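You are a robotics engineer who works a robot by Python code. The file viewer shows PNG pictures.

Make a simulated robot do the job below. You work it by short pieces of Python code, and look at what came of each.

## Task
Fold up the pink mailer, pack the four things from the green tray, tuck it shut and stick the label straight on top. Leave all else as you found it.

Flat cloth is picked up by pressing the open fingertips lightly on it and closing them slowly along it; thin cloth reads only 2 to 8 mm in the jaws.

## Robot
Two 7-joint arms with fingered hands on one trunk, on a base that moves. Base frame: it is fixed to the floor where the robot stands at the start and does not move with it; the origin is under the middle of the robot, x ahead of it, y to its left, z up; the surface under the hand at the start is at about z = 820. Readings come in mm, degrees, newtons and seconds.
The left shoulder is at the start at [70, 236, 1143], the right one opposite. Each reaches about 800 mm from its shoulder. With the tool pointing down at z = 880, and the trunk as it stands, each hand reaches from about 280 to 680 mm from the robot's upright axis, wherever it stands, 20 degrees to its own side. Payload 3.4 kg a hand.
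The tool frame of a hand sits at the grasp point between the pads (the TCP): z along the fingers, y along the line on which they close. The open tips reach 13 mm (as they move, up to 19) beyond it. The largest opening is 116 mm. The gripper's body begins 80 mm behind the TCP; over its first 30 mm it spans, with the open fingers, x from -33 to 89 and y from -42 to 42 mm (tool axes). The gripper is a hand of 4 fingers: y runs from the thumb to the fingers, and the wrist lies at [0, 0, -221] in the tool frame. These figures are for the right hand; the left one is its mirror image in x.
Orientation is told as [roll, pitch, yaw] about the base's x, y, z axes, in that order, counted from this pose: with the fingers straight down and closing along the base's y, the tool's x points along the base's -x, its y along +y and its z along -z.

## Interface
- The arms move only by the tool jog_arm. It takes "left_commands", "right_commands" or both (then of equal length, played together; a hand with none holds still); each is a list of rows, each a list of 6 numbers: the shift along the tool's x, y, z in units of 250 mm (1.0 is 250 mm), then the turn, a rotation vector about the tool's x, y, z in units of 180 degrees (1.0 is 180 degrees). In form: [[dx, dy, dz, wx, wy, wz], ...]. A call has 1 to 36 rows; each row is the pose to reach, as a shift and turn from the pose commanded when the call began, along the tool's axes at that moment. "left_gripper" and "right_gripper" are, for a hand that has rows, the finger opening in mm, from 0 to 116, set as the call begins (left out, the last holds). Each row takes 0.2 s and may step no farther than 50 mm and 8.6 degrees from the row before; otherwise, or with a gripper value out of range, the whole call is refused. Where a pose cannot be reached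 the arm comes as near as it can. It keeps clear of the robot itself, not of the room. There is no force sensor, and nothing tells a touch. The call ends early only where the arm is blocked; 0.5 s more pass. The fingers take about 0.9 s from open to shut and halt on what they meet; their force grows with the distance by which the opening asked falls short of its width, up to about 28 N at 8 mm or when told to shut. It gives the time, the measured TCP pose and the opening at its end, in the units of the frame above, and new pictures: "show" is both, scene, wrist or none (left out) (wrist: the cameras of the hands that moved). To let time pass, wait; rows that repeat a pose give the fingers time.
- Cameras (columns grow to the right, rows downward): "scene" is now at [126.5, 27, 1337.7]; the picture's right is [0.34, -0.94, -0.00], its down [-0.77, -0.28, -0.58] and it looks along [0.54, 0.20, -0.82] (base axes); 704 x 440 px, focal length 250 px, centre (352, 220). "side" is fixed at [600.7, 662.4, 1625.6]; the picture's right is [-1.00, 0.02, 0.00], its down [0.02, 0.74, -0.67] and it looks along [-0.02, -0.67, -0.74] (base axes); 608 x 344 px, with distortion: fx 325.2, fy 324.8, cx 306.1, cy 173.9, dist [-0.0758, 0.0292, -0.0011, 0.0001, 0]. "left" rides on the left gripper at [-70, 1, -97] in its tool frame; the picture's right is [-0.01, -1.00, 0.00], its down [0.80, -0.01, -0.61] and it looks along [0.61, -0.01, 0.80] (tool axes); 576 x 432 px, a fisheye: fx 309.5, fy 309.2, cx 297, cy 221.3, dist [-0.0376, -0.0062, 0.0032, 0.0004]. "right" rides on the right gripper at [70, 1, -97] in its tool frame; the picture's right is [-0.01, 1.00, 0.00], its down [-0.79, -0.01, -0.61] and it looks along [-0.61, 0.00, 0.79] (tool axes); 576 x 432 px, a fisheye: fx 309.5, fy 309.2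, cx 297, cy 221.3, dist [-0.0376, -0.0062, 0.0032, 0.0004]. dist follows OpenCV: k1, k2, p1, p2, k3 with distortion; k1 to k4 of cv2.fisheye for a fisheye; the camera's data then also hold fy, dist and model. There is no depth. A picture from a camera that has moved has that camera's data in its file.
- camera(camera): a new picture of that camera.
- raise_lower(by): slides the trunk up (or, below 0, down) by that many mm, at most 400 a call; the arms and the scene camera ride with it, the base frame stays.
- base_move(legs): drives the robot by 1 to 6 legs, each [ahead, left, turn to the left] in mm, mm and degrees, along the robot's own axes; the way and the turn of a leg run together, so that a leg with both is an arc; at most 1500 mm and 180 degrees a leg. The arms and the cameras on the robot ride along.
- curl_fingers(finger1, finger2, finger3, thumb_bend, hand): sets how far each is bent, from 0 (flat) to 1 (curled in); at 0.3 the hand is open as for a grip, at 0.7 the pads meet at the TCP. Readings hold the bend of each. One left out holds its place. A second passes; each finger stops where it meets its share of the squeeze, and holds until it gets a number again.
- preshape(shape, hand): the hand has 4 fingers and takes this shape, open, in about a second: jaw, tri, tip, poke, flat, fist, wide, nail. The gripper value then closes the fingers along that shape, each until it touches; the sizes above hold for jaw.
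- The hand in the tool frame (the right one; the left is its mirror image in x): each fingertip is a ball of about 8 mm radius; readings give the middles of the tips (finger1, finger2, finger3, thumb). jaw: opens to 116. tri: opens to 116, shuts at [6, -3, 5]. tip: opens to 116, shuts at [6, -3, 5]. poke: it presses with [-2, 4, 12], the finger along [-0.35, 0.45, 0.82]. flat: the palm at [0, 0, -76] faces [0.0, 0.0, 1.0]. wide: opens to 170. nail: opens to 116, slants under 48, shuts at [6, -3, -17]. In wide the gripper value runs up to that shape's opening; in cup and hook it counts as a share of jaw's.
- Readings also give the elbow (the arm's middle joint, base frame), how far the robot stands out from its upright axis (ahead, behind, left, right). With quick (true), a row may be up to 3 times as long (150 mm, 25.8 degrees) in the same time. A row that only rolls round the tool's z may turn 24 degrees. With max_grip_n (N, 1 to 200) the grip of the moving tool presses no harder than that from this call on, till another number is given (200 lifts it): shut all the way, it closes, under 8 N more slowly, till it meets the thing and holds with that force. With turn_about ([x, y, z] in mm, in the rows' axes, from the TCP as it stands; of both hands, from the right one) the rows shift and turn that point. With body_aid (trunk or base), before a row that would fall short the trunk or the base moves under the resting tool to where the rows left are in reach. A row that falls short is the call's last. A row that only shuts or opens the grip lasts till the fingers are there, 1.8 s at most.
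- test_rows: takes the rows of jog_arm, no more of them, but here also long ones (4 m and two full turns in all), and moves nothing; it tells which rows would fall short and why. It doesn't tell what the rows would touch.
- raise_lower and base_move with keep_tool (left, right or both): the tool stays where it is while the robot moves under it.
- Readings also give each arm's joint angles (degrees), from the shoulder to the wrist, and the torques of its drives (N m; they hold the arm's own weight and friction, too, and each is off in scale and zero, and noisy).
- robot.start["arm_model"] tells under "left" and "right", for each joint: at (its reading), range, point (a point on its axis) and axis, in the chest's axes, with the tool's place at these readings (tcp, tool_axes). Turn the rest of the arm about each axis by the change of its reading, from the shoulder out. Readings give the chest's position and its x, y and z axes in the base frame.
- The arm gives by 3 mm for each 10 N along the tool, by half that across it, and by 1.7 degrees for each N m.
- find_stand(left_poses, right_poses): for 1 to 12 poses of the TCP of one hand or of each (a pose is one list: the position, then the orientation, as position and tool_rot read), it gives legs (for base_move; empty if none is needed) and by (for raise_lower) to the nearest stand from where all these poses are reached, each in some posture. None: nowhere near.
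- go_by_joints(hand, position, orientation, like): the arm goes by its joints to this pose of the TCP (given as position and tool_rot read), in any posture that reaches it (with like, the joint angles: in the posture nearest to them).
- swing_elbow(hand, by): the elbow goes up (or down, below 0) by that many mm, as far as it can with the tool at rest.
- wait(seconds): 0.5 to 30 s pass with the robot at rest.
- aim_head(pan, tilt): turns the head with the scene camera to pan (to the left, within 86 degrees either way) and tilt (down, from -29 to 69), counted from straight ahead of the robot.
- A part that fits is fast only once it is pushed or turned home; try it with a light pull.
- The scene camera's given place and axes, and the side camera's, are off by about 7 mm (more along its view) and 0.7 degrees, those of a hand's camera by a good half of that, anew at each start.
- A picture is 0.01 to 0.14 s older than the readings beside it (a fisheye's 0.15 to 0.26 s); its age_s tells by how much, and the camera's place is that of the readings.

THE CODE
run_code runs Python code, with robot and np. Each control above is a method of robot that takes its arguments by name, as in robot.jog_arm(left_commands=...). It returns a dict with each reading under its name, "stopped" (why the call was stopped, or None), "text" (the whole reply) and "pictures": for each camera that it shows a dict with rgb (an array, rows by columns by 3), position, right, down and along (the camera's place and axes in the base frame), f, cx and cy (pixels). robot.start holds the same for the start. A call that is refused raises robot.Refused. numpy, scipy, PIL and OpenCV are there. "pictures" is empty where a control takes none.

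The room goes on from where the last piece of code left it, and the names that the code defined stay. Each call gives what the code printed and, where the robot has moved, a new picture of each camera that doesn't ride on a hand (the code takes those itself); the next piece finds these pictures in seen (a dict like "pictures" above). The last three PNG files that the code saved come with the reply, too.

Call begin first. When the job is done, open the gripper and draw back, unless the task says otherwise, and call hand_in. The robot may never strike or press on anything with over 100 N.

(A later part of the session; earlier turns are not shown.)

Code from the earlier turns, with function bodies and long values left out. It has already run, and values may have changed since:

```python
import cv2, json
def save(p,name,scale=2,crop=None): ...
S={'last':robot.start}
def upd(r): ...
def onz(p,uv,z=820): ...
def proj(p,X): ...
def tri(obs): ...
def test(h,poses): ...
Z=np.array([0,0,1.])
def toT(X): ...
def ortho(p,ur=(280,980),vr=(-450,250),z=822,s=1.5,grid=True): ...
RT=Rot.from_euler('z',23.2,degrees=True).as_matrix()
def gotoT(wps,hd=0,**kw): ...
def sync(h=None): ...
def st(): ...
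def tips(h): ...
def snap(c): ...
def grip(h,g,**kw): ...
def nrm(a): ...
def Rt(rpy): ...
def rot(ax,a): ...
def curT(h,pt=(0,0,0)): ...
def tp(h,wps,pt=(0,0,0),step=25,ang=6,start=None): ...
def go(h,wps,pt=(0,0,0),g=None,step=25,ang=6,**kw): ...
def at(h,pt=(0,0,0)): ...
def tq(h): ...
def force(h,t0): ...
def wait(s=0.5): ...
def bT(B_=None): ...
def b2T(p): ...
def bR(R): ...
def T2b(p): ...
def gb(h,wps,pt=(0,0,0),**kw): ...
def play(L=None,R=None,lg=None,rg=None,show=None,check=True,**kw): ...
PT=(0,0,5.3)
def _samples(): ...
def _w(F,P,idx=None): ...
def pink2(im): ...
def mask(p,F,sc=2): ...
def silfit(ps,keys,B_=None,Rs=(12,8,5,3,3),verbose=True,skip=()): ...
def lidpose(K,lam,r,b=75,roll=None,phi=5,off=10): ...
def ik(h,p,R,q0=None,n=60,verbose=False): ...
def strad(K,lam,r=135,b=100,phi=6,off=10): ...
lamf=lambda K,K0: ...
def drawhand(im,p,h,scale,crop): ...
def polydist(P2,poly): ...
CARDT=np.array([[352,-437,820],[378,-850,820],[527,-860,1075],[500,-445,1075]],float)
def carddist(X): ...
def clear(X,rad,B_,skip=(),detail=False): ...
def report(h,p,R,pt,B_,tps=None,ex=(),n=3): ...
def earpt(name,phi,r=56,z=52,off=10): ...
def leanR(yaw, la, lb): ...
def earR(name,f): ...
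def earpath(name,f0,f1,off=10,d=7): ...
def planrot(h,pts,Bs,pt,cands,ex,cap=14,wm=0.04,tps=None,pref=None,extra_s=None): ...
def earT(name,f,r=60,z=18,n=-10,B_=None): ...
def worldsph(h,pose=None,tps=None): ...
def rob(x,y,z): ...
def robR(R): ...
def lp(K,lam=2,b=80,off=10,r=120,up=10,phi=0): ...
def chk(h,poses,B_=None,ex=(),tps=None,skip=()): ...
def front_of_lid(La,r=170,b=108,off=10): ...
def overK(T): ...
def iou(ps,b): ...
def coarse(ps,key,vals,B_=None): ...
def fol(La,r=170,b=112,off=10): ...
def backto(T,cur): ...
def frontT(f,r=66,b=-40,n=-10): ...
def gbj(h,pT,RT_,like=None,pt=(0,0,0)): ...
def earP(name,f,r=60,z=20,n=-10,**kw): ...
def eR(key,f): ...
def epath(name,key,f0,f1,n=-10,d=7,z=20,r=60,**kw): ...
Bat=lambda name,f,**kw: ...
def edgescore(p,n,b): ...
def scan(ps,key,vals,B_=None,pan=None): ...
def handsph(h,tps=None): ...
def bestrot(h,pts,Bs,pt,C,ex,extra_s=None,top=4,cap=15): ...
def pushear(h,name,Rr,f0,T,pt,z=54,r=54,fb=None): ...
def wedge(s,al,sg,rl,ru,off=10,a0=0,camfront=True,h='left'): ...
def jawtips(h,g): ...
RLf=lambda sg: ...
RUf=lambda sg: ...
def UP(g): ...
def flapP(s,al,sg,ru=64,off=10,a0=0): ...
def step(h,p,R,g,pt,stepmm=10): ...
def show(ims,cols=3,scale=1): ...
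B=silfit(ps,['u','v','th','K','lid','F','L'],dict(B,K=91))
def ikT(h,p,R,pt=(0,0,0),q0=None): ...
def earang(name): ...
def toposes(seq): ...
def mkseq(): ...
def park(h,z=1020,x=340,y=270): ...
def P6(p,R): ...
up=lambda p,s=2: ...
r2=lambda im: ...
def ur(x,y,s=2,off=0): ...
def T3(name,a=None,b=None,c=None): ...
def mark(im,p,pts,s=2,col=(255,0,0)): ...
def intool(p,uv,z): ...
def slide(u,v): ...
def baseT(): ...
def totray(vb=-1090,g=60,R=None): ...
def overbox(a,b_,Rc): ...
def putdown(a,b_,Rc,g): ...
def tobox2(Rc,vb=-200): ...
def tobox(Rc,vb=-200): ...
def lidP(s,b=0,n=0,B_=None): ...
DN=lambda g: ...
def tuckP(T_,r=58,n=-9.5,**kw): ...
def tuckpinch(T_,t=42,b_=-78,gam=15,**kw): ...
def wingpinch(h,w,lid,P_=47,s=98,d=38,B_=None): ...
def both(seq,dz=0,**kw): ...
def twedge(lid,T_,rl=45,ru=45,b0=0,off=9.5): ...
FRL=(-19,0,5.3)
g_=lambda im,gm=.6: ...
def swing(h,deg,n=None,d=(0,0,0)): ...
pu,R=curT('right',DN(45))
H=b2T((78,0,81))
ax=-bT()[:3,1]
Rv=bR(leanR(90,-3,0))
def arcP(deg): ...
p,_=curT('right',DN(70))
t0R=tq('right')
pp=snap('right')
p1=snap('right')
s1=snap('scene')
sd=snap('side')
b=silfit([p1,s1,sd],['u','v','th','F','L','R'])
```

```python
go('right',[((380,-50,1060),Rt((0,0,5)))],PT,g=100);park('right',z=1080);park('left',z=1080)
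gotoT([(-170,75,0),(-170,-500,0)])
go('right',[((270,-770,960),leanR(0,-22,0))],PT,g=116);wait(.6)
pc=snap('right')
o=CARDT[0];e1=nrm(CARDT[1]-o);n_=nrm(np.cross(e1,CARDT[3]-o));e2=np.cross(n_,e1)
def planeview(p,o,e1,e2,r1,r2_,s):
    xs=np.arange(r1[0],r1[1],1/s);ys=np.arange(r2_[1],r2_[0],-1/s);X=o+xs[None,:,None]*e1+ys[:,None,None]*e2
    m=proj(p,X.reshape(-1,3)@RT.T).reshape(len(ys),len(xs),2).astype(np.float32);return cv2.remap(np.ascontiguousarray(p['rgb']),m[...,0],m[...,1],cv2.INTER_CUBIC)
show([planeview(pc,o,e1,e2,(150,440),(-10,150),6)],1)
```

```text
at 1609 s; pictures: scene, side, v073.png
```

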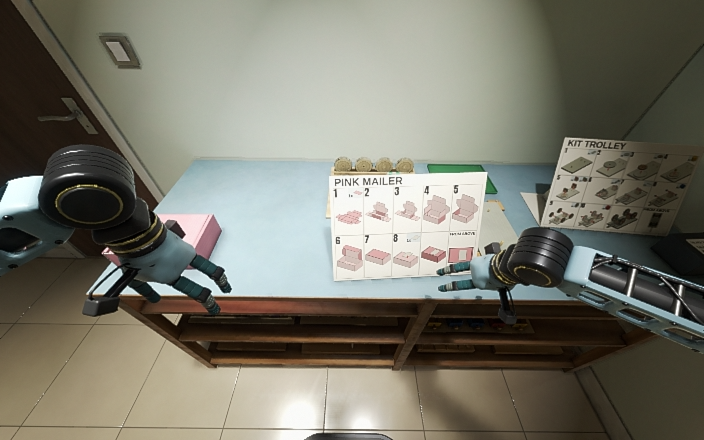

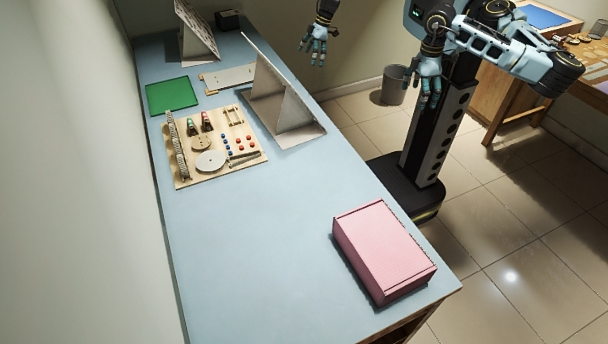

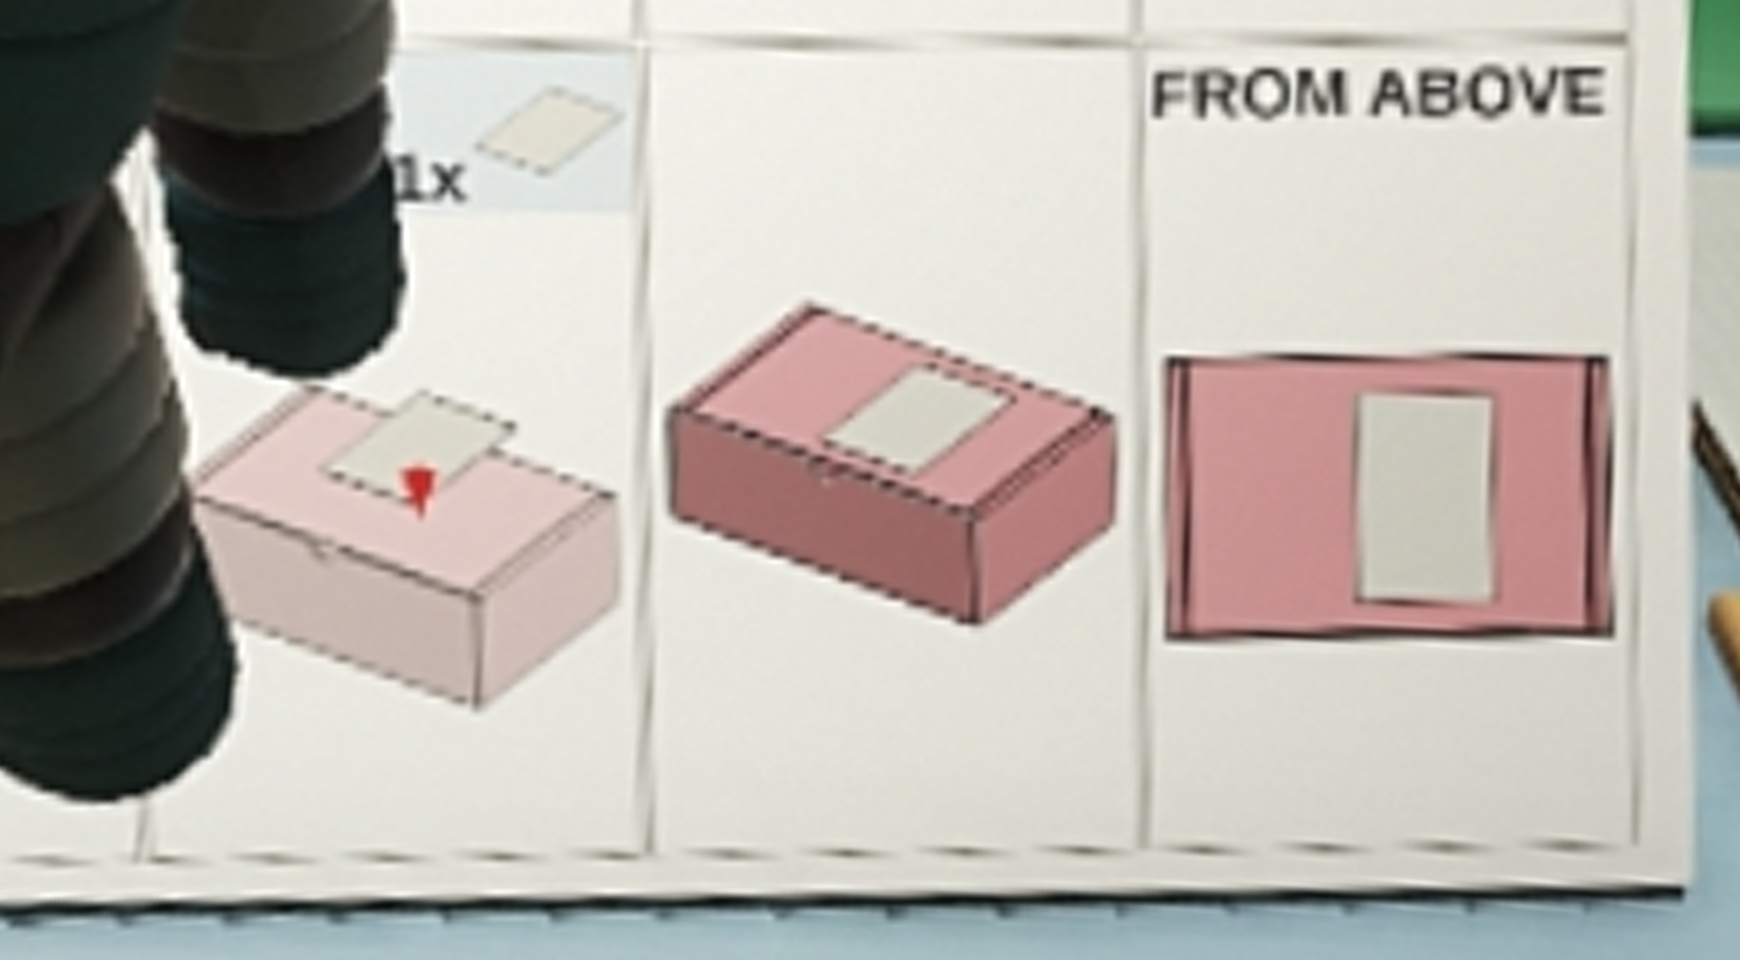

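```python
park('right',z=1080)
gotoT([(-170,-1000,0)])
upd(robot.aim_head(pan=-40,tilt=42));sync()
go('right',[(rob(360,-150,1130),robR(Rt((0,0,0))))])
s1=snap('scene');sd=snap('side');st()
show([cv2.resize(s1['rgb'],None,fx=2.5,fy=2.5,interpolation=cv2.INTER_CUBIC)],1)
save(sd,'c.png',10,(200,0,260,45))
```

```text
left [ 167.9 -721.5 1082.7] [1.000e-01 0.000e+00 1.698e+02] jaw 90.6 err [ 0.5 -0.   1.6] q [  65   79  -52  135   97 -103  -44] elb [ -25. -494. 1229.]
right [  184.  -1141.5  1132.1] [-0.1  0.  -0.5] jaw 116.1 err [-0.8  1.   2.1] q [  93   50  -71  125  103 -106  -12] elb [   92. -1419.  1269.]
t 1618.1 base [-174. -990.] -0.4 chest z 1246.1
at 1618 s; pictures: scene, side, v074.png, c.png
```

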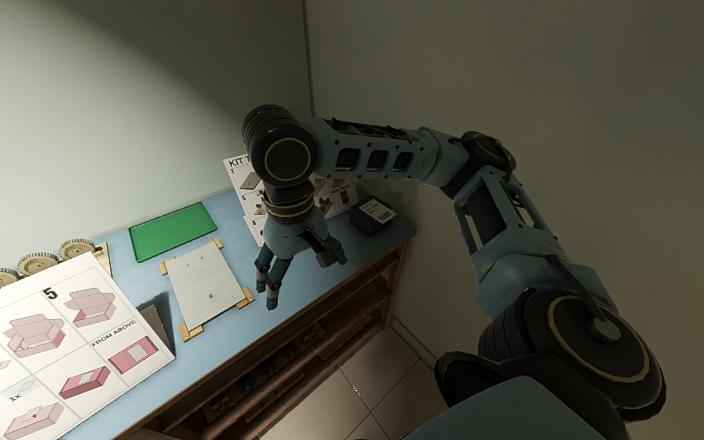

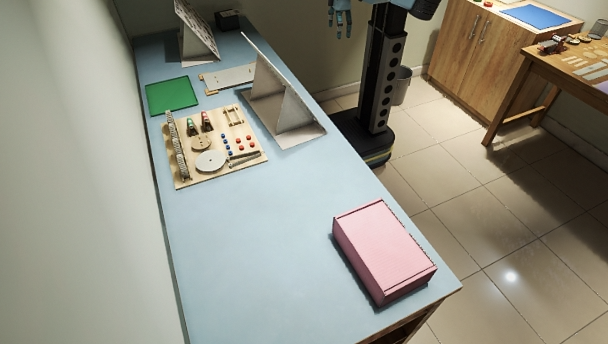

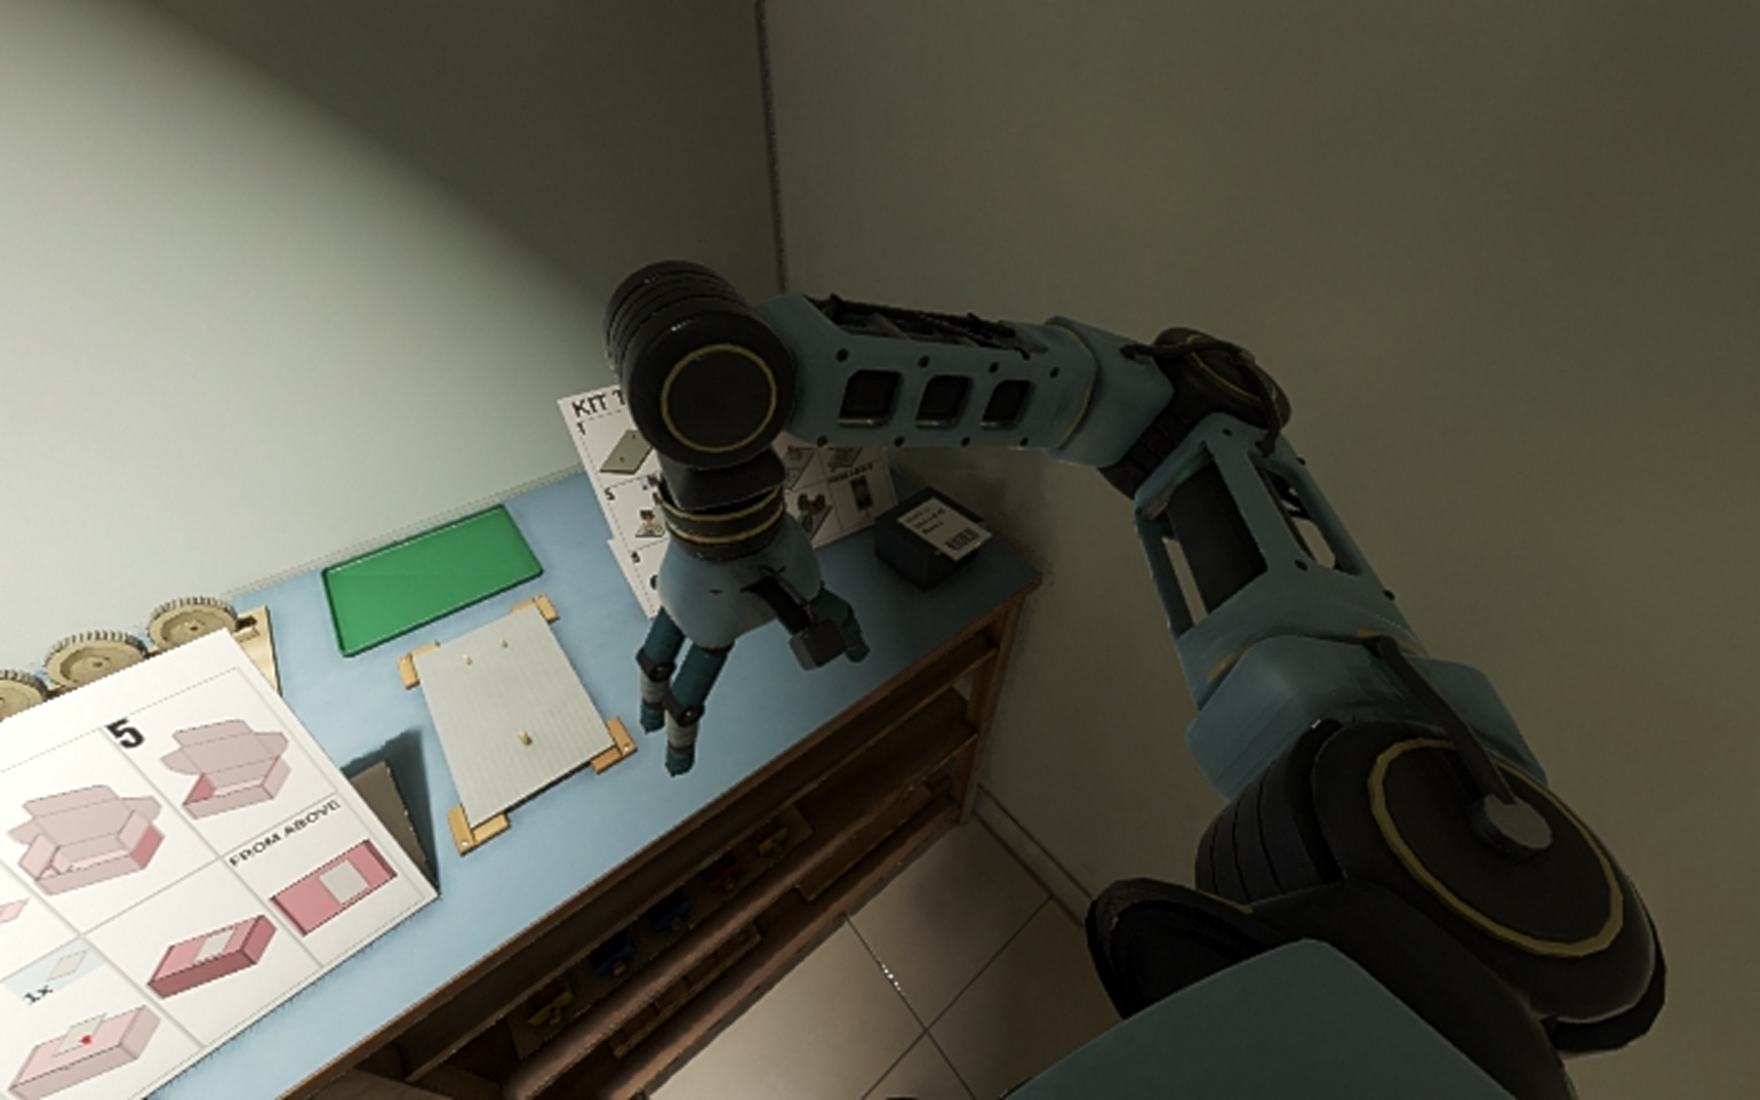

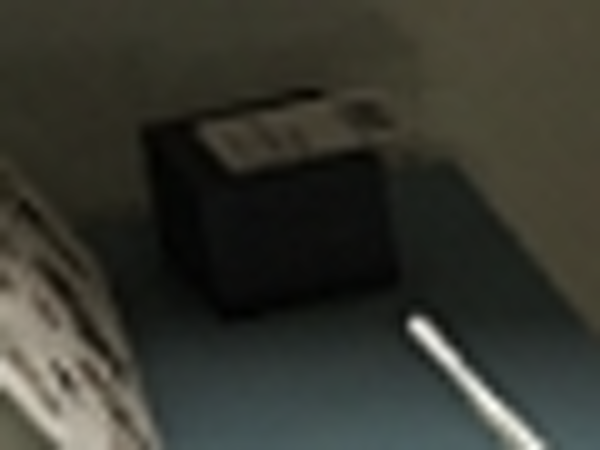

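```python
def sS(x,y):return np.array([(x+.5)/2.5-.5,(y+.5)/2.5-.5])
def sD(x,y):return np.array([(x+.5)/10-.5+200,(y+.5)/10-.5])
for n,a,c in [('backL',(897,520),(230,172)),('backR',(938,497),(197,124)),('frontR',(991,534),(365,92)),('frontL',(954,563),(403,135)),('blk front L bottom',(924,591),(402,280)),('blk back L top',(875,520),(185,185)),('blk back L bottom',(876,551),(228,318))]:
    X,e=tri([(s1,sS(*a)),(sd,sD(*c))]);print(n,toT(X).round(),np.abs(e).max())
for uv in [(975,812),(1085,927)]:print(toT(onz(s1,sS(*uv),0)).round())
print(toT(onz(s1,sS(1042,578),820)).round())
```

```text
backL [  466. -1518.   891.] 0.2
backR [  466. -1601.   891.] 0.3
frontR [  362. -1607.   887.] 0.4
frontL [  358. -1529.   885.] 1.7
blk front L bottom [  382. -1500.   821.] 0.1
blk back L top [  493. -1498.   891.] 1.7
blk back L bottom [  488. -1497.   822.] 0.6
[  313. -1672.     0.]
[   -8. -1674.     0.]
[  292. -1656.   820.]
at 1618 s; pictures: none, as the robot has not moved
```

```python
gotoT([(-400,-850,0),(-400,-850,-30)])
upd(robot.raise_lower(by=-110));sync()
(u0,v0),h0=baseT();print(u0,v0,h0)
off=np.array([658,-453,0.]);tgt=np.array([u0,v0,0])+off
P=tp('right',[(np.array([u0,v0,0])+(480,-400,1010),leanR(-60,-20,0)),(tgt+(-45,0,1010),leanR(-90,-55,0))],PT,step=25)
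play(R=P,rg=40);st();print(S['last']['stands out'])
print(test('right',tp('right',[(tgt+(-45,0,930),leanR(-90,-90,0)),(tgt+(0,0,930),leanR(-90,-90,0))],PT))[:300])
for R,p in [(leanR(-90,-90,0),tgt+(-45,0,930)),(leanR(-90,-90,0),tgt+(0,0,930))]:print(ikT('right',p,R,PT))
```

```text
-400.0197729822641 -853.1011846335803 -29.299999999999997
left [  30.7 -779.2  971.1] [  0.    0.  140.7] jaw 90.6 err [ 1.   1.6 -0. ] q [  65   79  -52  135   96 -103  -44] elb [ -29. -487. 1125.]
right [  209.8 -1303.8  1013.5] [ 54.5   0.1 -89.9] jaw 39.6 err [1.2 2.3 0.5] q [ 79  24 -68  61  68 -45   5] elb [ -278. -1294.  1097.]
t 1628.3 base [-400. -853.] -29.3 chest z 1137.8
[795.0, 263.0, 570.0, 399.0]
every row is in reach
right fingertips at the last pose, as now bent (base frame): [[744.0, -1081.0, 958.0], [759.0, -1116.0, 958.0], [759.0, -1116.0, 902.0], [744.0, -1081.0, 902.0]]
(array([ 56.,  25., -68.,  58.,  60.,  11.,   1.]), 0.0)
(array([ 67.,  11., -85.,  31.,  54.,  20.,  23.]), 0.1)
at 1628 s; pictures: scene, side
```

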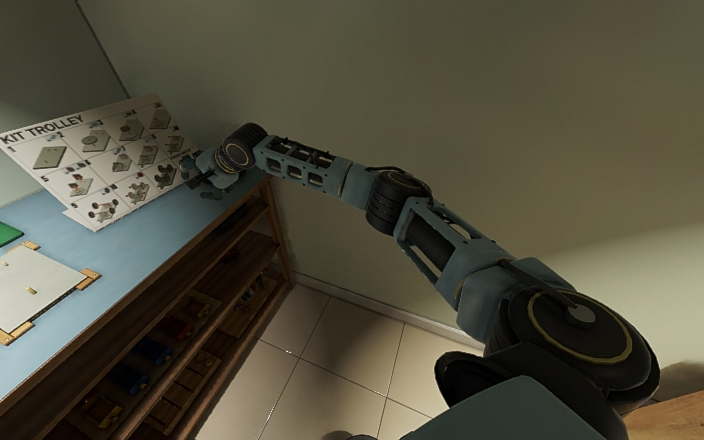

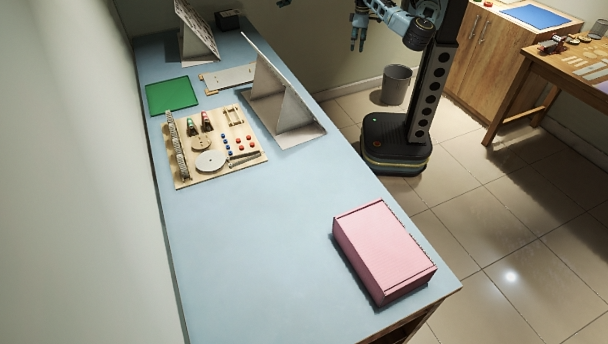

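```python
slide(-300,-1000);wait(.5);la=snap('right');
slide(-270,-1075);wait(.5);lb_=snap('right');st()
upd(robot.aim_head(pan=-8,tilt=38));sync();s2=snap('scene')
rr=lambda p,s=1.7:np.ascontiguousarray(np.rot90(cv2.resize(g_(p['rgb'],.7),None,fx=s,fy=s,interpolation=cv2.INTER_CUBIC),1))
show([rr(la),rr(lb_)],2)
```

```text
left [  160.5 -1000.6   970.5] [  0.    0.  140.7] jaw 90.6 err [-0.4  2.1 -0.6] q [  65   79  -52  135   96 -103  -44] elb [ 104. -712. 1122.]
right [  340.5 -1526.6  1014.5] [ 54.7   0.1 -90.2] jaw 39.6 err [1.2 0.1 0.5] q [ 79  25 -68  61  68 -45   5] elb [ -146. -1521.  1099.]
t 1633.4 base [ -267. -1071.] -29.4 chest z 1137.6
at 1635 s; pictures: scene, side, v075.png
```

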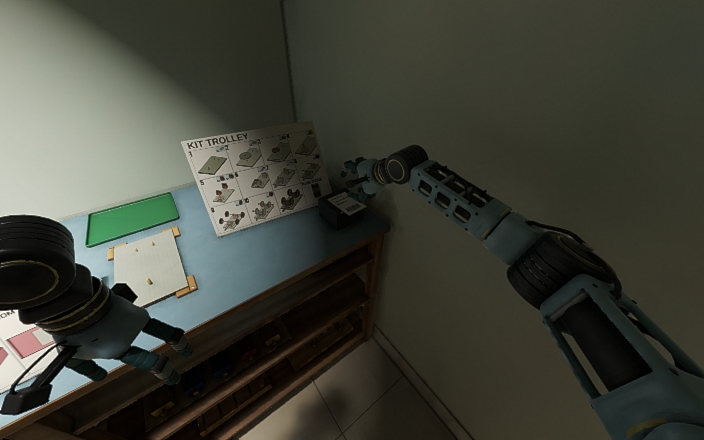

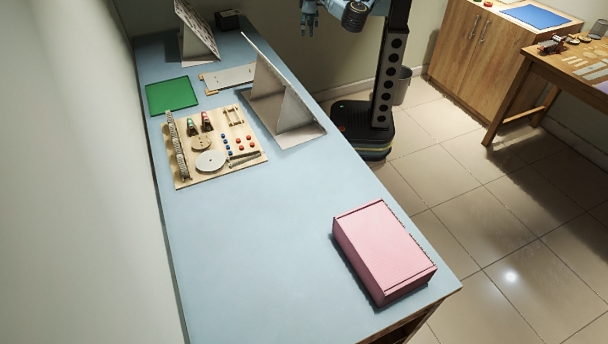

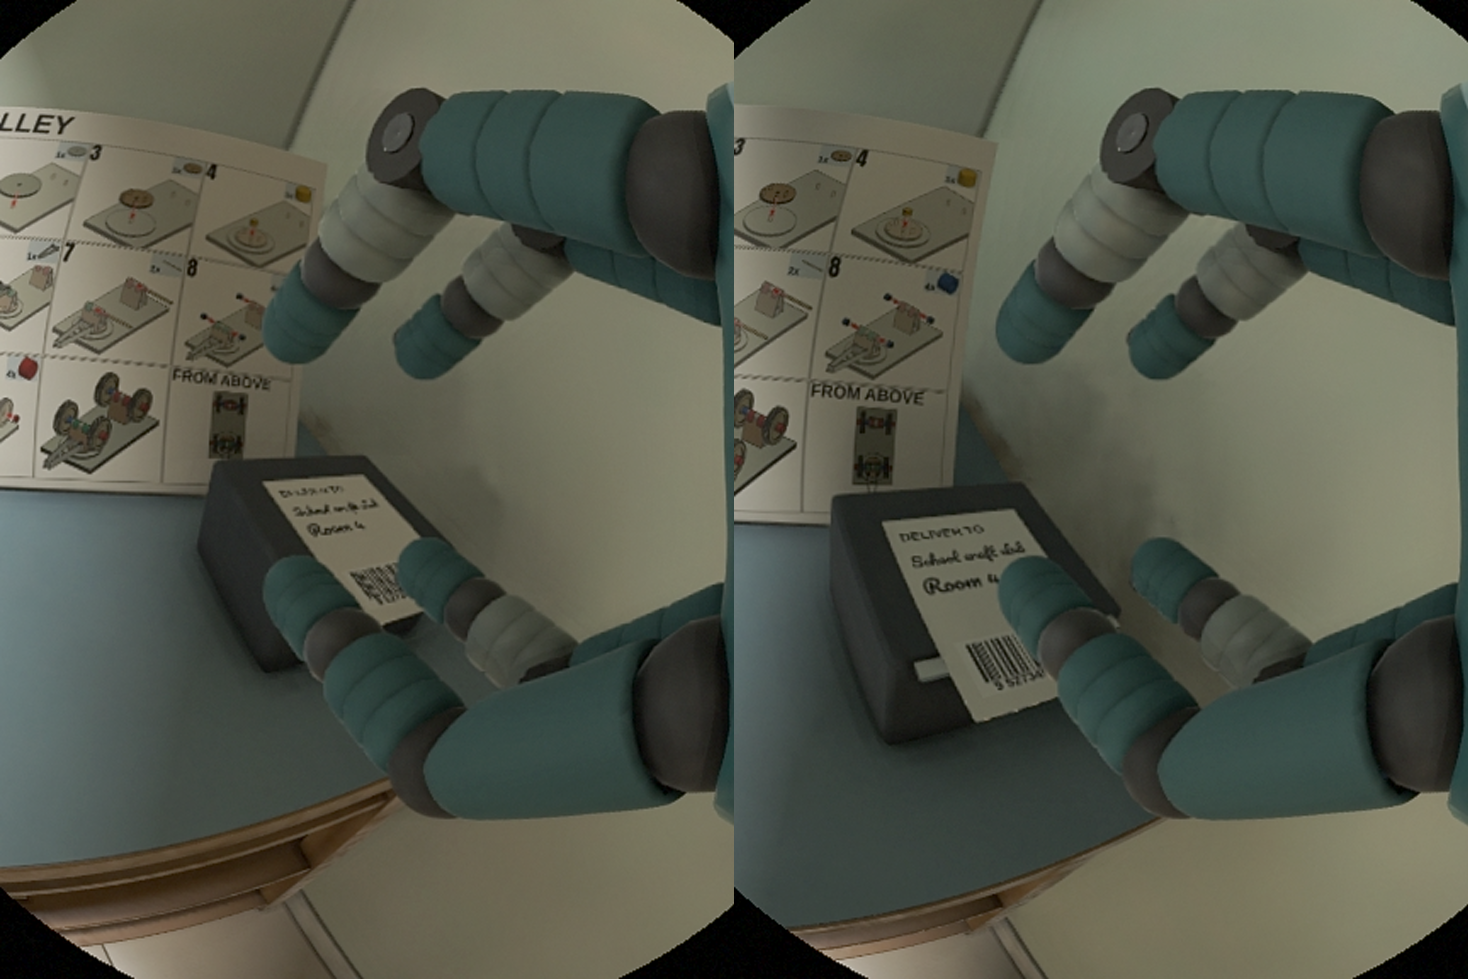

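```python
go('right',[((365,-1540,975),leanR(-90,-40,0))],PT,g=116,step=15);wait(.6);lc=snap('right');st()
go('right',[((335,-1560,925),leanR(-90,-70,0))],PT,step=15);wait(.6);ld=snap('right');st()
show([rr(lc,1.9),rr(ld,1.9)],2)
```

```text
Traceback (most recent call last):
  File "code203", line 1, in <module>
    go('right',[((365,-1540,975),leanR(-90,-40,0))],PT,g=116,step=15);wait(.6);lc=snap('right');st()
    ~~^^^^^^^^^^^^^^^^^^^^^^^^^^^^^^^^^^^^^^^^^^^^^^^^^^^^^^^^^^^^^^^
  File "code21", line 21, in go
    return play(L=ps,lg=g,**kw) if h=='left' else play(R=ps,rg=g,**kw)
                                                  ~~~~^^^^^^^^^^^^^^^^
  File "code35", line 18, in play
    if 'every row is in reach' not in t: raise Short('chunk %d/%d: '%(i,n)+' | '.join(l for l in t['text'].split('\n') if 'fingertips at' not in l))
                                         ^^^^^^^^^^^^^^^^^^^^^^^^^^^^^^^^^^^^^^^^^^^^^^^^^^^^^^^^^^^^^^^^^^^^^^^^^^^^^^^^^^^^^^^^^^^^^^^^^^^^^^^^^^^
Short: chunk 0/3: right hand would fall short: row 3 (row 3: the arm is stretched; short by 6.0 mm and 2.0 degrees; no clear posture reaches the last pose from here; it does with the base 100.0 mm ahead and 0.0 to the left; it does with the tool turned by [12.0, -28.0, 0.0] degrees about the base axes; with body_aid the robot looks for a place from which the rows are in reach)
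at 1635 s; pictures: scene, side
```

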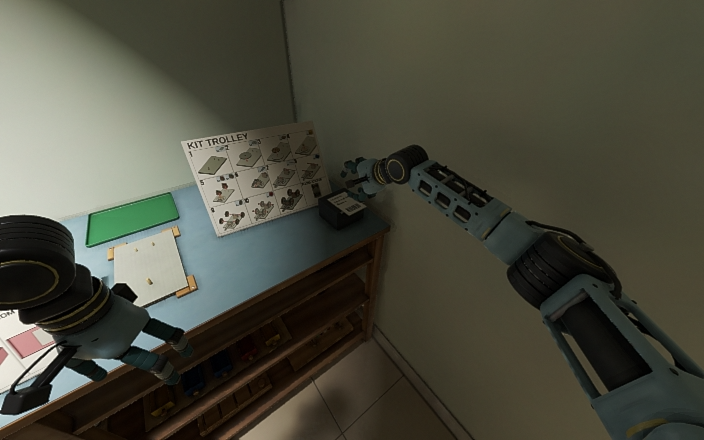

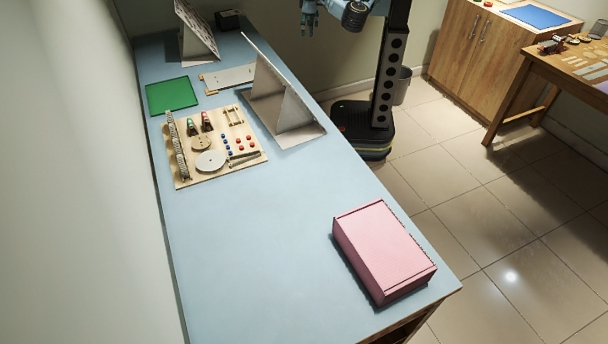

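```python
upd(robot.base_move(legs=[[30.,5.,0.]],keep_tool='right'));sync()
upd(robot.raise_lower(by=-50,keep_tool='right'));sync()
go('right',[((350,-1535,975),leanR(-90,-45,0))],PT,g=116,step=15);wait(.6);lc=snap('right');st()
go('right',[((330,-1550,930),leanR(-90,-68,0))],PT,step=15);wait(.6);ld=snap('right');st()
show([rr(lc,1.7),rr(ld,1.7)],2)
```

```text
left [  188.4 -1011.9   922. ] [  0.    0.  140.7] jaw 90.6 err [-0.8  1.   0.9] q [  65   79  -52  135   96 -102  -44] elb [ 133. -718. 1076.]
right [  347.2 -1535.9   978.9] [ 44.8  -0.1 -90. ] jaw 116.0 err [ 1.  -0.9  0.2] q [ 84  23 -68  59  72 -59   4] elb [ -108. -1524.  1073.]
t 1639.3 base [ -243. -1084.] -29.7 chest z 1090.7
left [  190.3 -1012.5   922. ] [  0.    0.  140.7] jaw 90.6 err [1.1 0.4 0.9] q [  65   79  -52  135   96 -102  -44] elb [ 133. -718. 1076.]
right [  325.1 -1551.7   931.2] [ 67.8  -0.2 -89.9] jaw 116.0 err [ 0.  -1.7 -0.8] q [ 64  39 -65  80  56 -27  14] elb [ -184. -1559.  1000.]
t 1641.3 base [ -243. -1084.] -29.7 chest z 1090.7
at 1641 s; pictures: scene, side, v076.png
```

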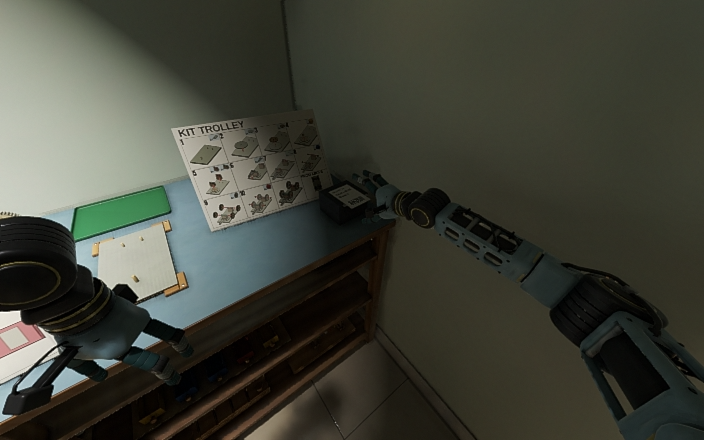

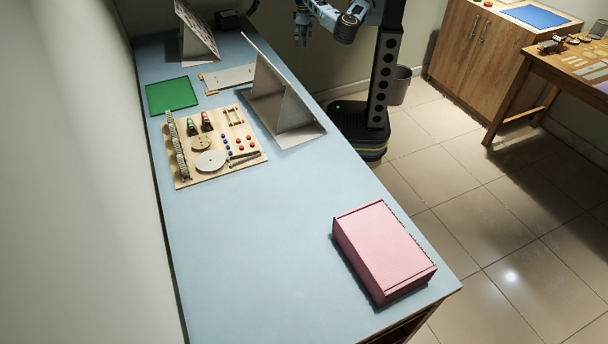

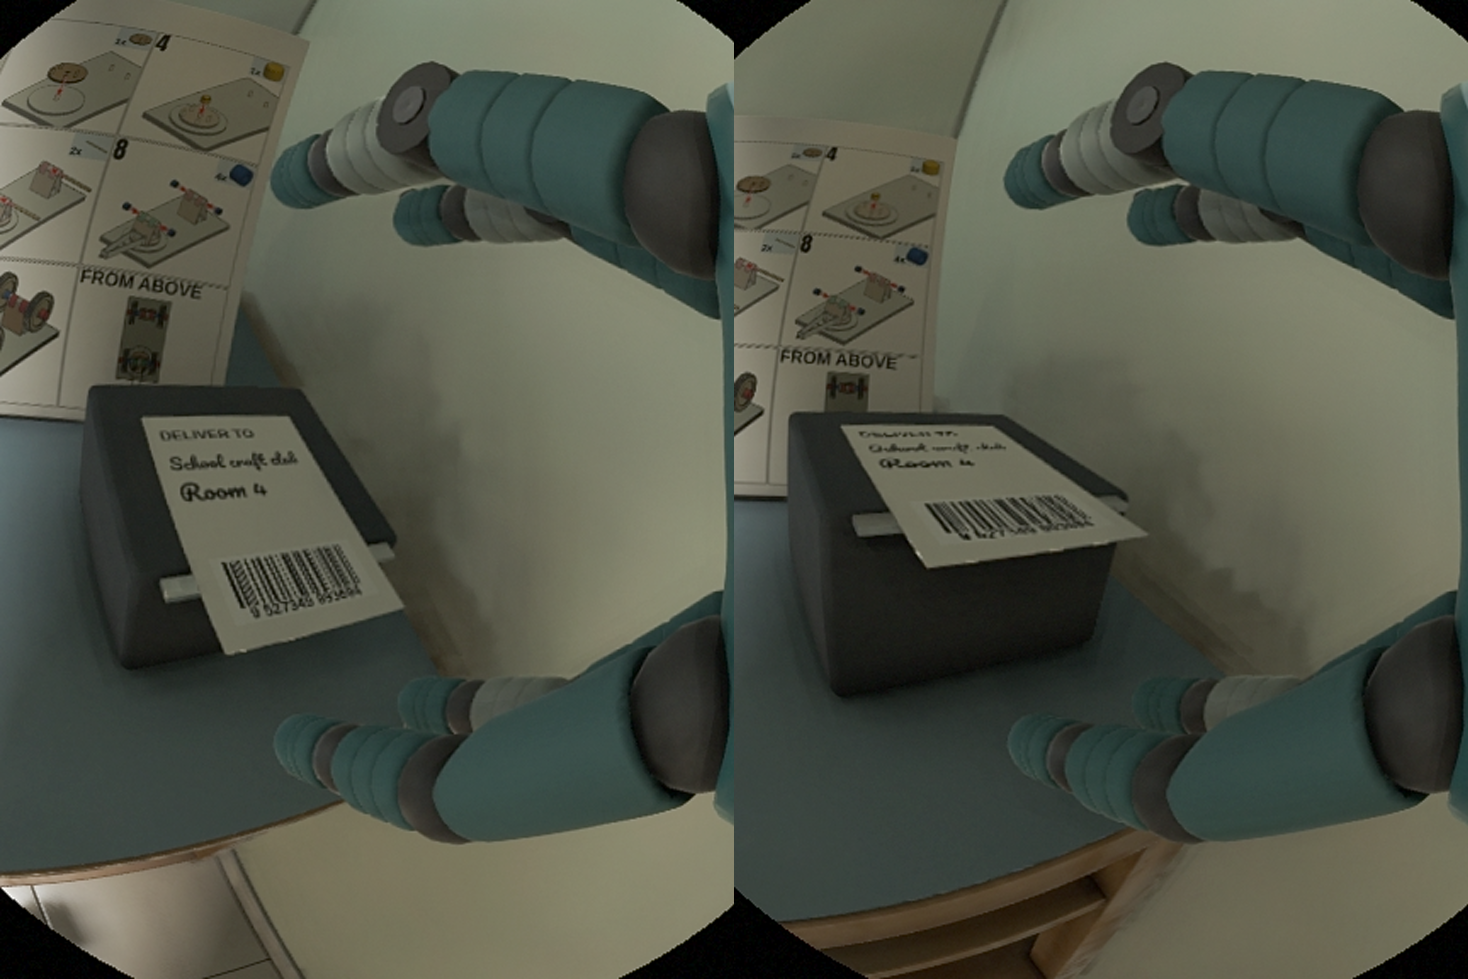

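```python
def u1(x,y,s=1.7,off=0):
    # undo np.rot90(k=1) of the upscaled picture
    W=int(round(576*s));X=W-1-y;Y=x-off;return np.array([(X+.5)/s-.5,(Y+.5)/s-.5])
LB={}
for n,a,b_,c,d in [('backL',(263,481),(882,521),(141,417),(841,425)),('backR',(363,474),(1014,509),(288,416),(984,425)),('frontR',None,None,(404,609),(1148,536)),('frontL',(382,626),(977,722),(227,655),(928,568)),('barL',None,(917,673),(162,591),(854,527)),('barR',None,None,(394,551),(1127,504)),('blkFLbot',(267,672),(888,744),(125,669),(840,697))]:
    obs=[(p,u1(*x,off=o)) for p,x,o in ((la,a,0),(lb_,b_,734),(lc,c,0),(ld,d,734)) if x]
    X,e=tri(obs);LB[n]=toT(X);print(n,toT(X).round(1),np.abs(e).max())
show([ortho(dict(lc,rgb=g_(lc['rgb'])),(330,500),(-1640,-1480),890,5)],1)
```

```text
backL [  460.6 -1514.    894.7] 0.8
backR [  462.9 -1588.    896.7] 3.8
frontR [  349.5 -1597.1   894.8] 0.1
frontL [  341.8 -1521.1   898.7] 5.1
barL [  372.9 -1507.3   891.9] 1.5
barR [  379.5 -1611.5   891.7] 0.2
blkFLbot [  377.4 -1499.4   819.8] 1.4
at 1641 s; pictures: v077.png
```

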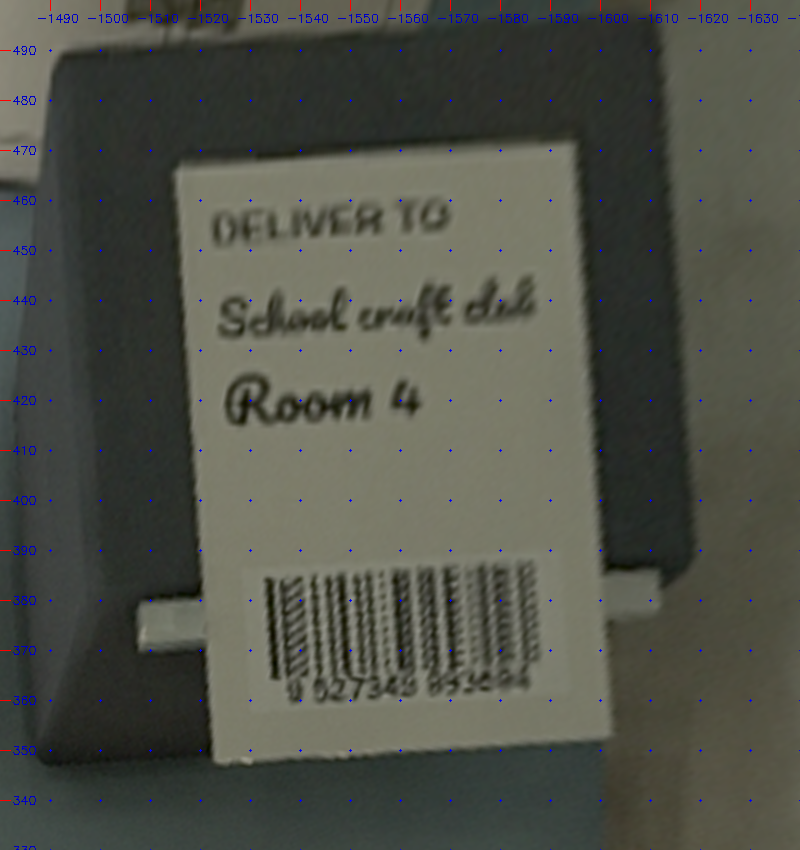

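```python
upd(robot.base_move(legs=[[-22.,0.,0.]],keep_tool='right'));sync()
Rg=rot(Z,3.2)@leanR(-90,-90,0);ex=rot(Z,3.2)[:,0]
LF=np.array([347.3,-1558.8,894.8])
go('right',[((322,-1556,925),leanR(-90,-75,0))],PT,g=26,step=10)
go('right',[(LF-ex*18,Rg)],PT,step=10);wait(.6);st()
le=snap('right');im=cv2.resize(g_(le['rgb'],.7),None,fx=2,fy=2,interpolation=cv2.INTER_CUBIC)
mark(im,le,[(345,-1520.5,894.8),(349.5,-1597,894.8),(461.5,-1514,894.8),(466,-1591,894.8)]+list(tips('right')))
show([np.ascontiguousarray(np.rot90(im,1))],1)
```

```text
left [  170.9 -1000.7   921.6] [  0.    0.  140.7] jaw 90.6 err [0.5 1.4 0.5] q [  65   79  -52  135   96 -102  -44] elb [ 111. -709. 1075.]
right [  324.9 -1560.3   894. ] [ 90.    0.  -86.8] jaw 24.8 err [ 0.9 -0.2 -0.8] q [ 70  34 -94  60  71  22  11] elb [ -179. -1536.  1006.]
t 1646.7 base [ -262. -1073.] -29.4 chest z 1090.6
at 1647 s; pictures: scene, side, v078.png
```

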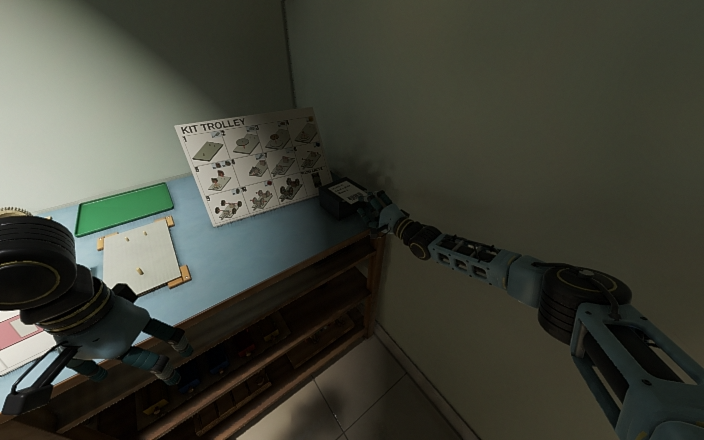

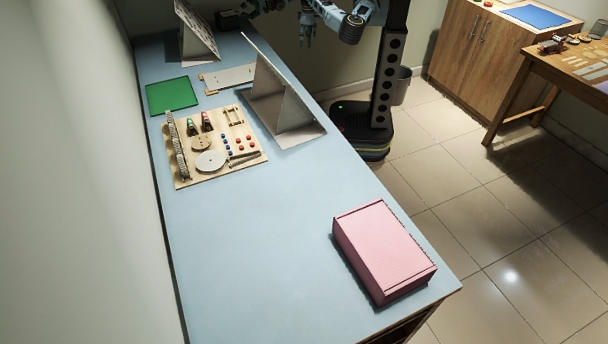

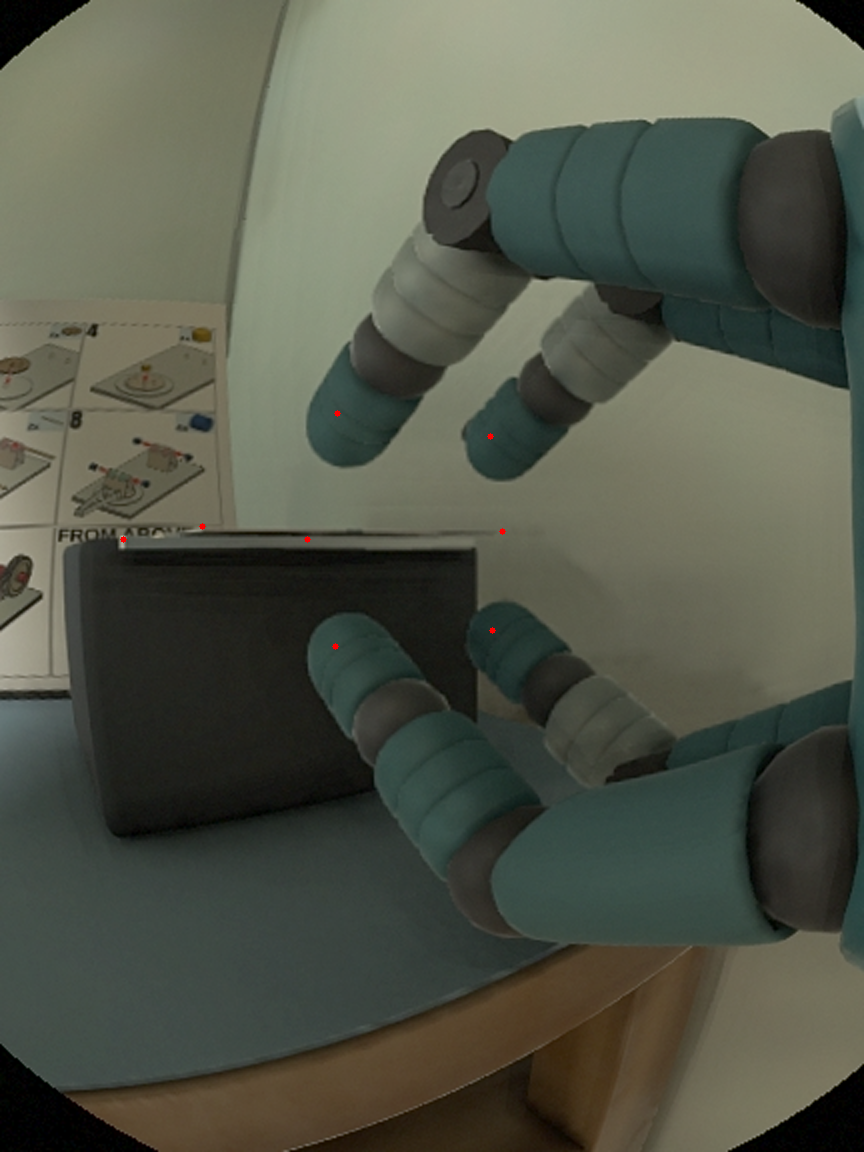

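```python
go('right',[(LF+ex*12+(0,0,0.5),Rg)],PT,step=6);wait(.5)
l0=snap('right')
grip('right',10,max_grip_n=14);grip('right',0);wait(.6);print(S['last']['right_gripper_width'],S['last']['right_fingertips'],at('right',PT))
l1=snap('right');s2=snap('scene')
crop=lambda p:np.ascontiguousarray(np.rot90(cv2.resize(g_(p['rgb'][20:330,170:450],.7),None,fx=2.6,fy=2.6,interpolation=cv2.INTER_CUBIC),1))
show([crop(l0),crop(l1)],2)
```

```text
0.3 [[19.1, 6.3, 3.8], [-19.4, 4.9, 4.0], [-18.7, -4.7, 3.7], [19.2, -5.0, 4.5]] [  360.7266708  -1558.59209742   896.6       ]
at 1652 s; pictures: scene, side, v079.png
```

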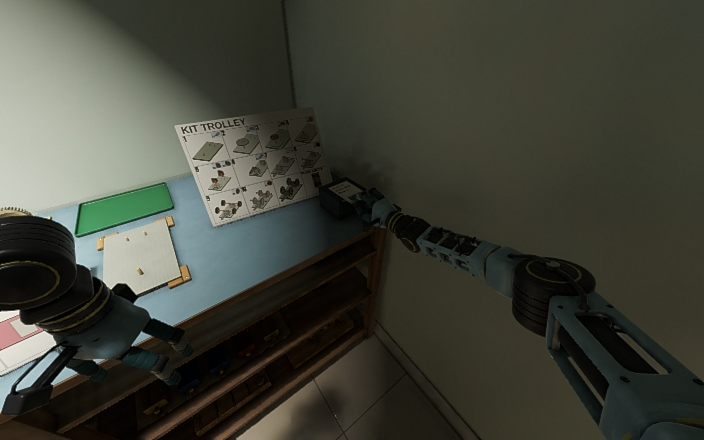

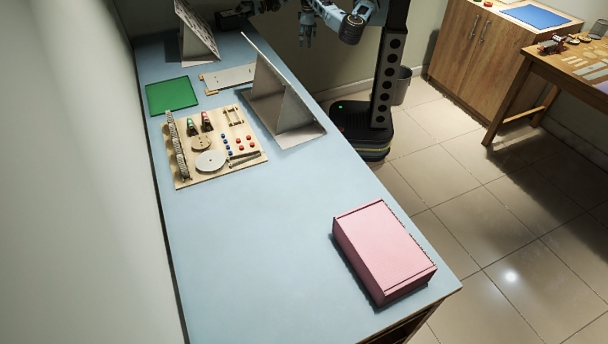

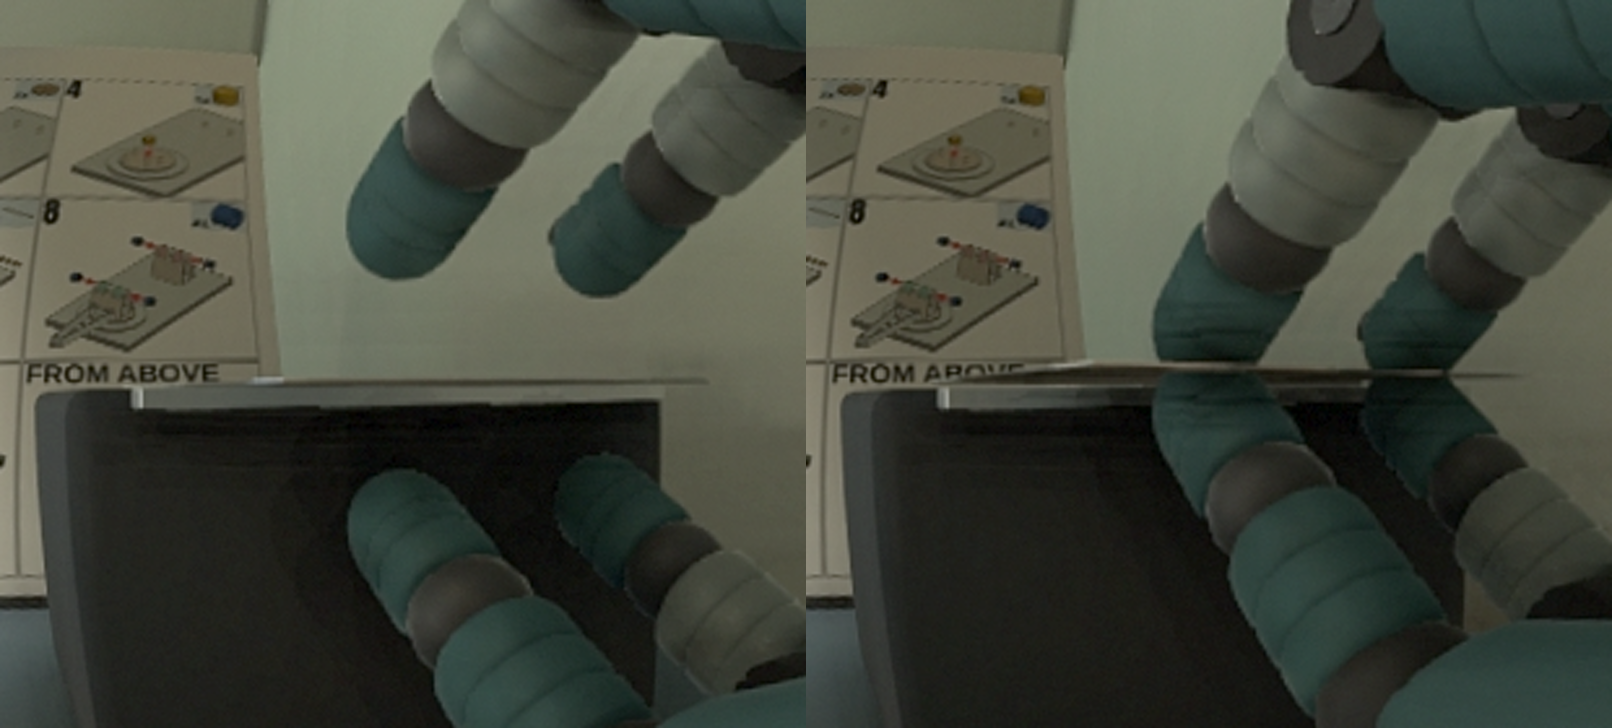

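```python
print(S['last']['text'])
print(B, PT, UP(0), DN(0))
```

```text
time: 1651.9
left_position: [551.3, -853.8, 921.7]
left_tool_rot: [0.0, 0.0, 163.9]
left_gripper_width: 90.6
left_shape: jaw
left_bend: [0.39, 0.39, 0.39, 0.38]
left_fingertips: [[-19.2, 53.0, 4.6], [18.9, 52.6, 5.0], [19.1, -52.6, 5.0], [-19.4, -52.8, 4.8]]
left_joint angles: [65.4, 79.0, -52.4, 135.2, 96.3, -102.5, -44.5]
left_joint torques: [7.49, 2.96, 5.05, -0.93, 0.08, -0.03, 0.14]
left_elbow: [381.6, -607.5, 1075.0]
right_position: [940.8, -1292.8, 896.6]
right_tool_rot: [90.0, -0.2, -63.7]
right_gripper_width: 0.3
right_shape: jaw
right_bend: [0.71, 0.71, 0.71, 0.7]
right_fingertips: [[19.1, 6.3, 3.8], [-19.4, 4.9, 4.0], [-18.7, -4.7, 3.7], [19.2, -5.0, 4.5]]
right_joint angles: [73.2, 25.7, -98.4, 48.4, 66.8, 23.4, 20.1]
right_joint torques: [15.7, -0.01, 4.2, -0.38, 0.03, 1.03, 0.14]
right_elbow: [460.7, -1448.3, 1007.9]
trunk travel left (down, up): [-597.0, 343.0]
robot x, y, heading: [181.3, -1089.2, -6.2]
stands out: [802.0, 263.0, 570.0, 393.0]
chest position: [185.9, -1087.8, 1090.6]
chest axes: [[0.994, -0.1095, -0.0028], [0.1095, 0.994, -0.0006], [0.0028, 0.0003, 1.0]]
head pan, tilt: [-8.1, 37.9]
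{'u': 456.58536312673544, 'v': 68.54196964298642, 'th': 1.358578818819256, 'F': 88.14672058022693, 'K': 90.52120644557165, 'FL': 90, 'FR': 89, 'KL': 90, 'KR': 92, 'L': 89.81017475589081, 'R': 87.4168816269465, 'L2': 180, 'R2': 180, 'lid': 91, 'WL': 91, 'WR': 91, 'T': 90} (0, 0, 5.3) [0.  8.  5.3] [ 0.  -8.   5.3]
at 1652 s; pictures: none, as the robot has not moved
```

```python
p0s=snap('scene'); p0r=snap('right')
print(curT('right',PT)); print(at('right',PT))
print(Rg)
show([up(p0s,2),up(p0r,2)],cols=1)
```

```text
(array([  359.28128917, -1558.13014194,   895.3       ]), array([[-5.58215050e-02,  1.88482040e-16,  9.98440764e-01],
       [ 9.98440764e-01,  2.51283159e-16,  5.58215050e-02],
       [-2.03719212e-16,  1.00000000e+00, -2.41874053e-16]]))
[  360.7266708  -1558.59209742   896.6       ]
[[-5.58215050e-02  2.09303521e-16  9.98440764e-01]
 [ 9.98440764e-01  2.34093249e-16  5.58215050e-02]
 [-2.22044605e-16  1.00000000e+00 -2.22044605e-16]]
at 1652 s; pictures: v080.png
```

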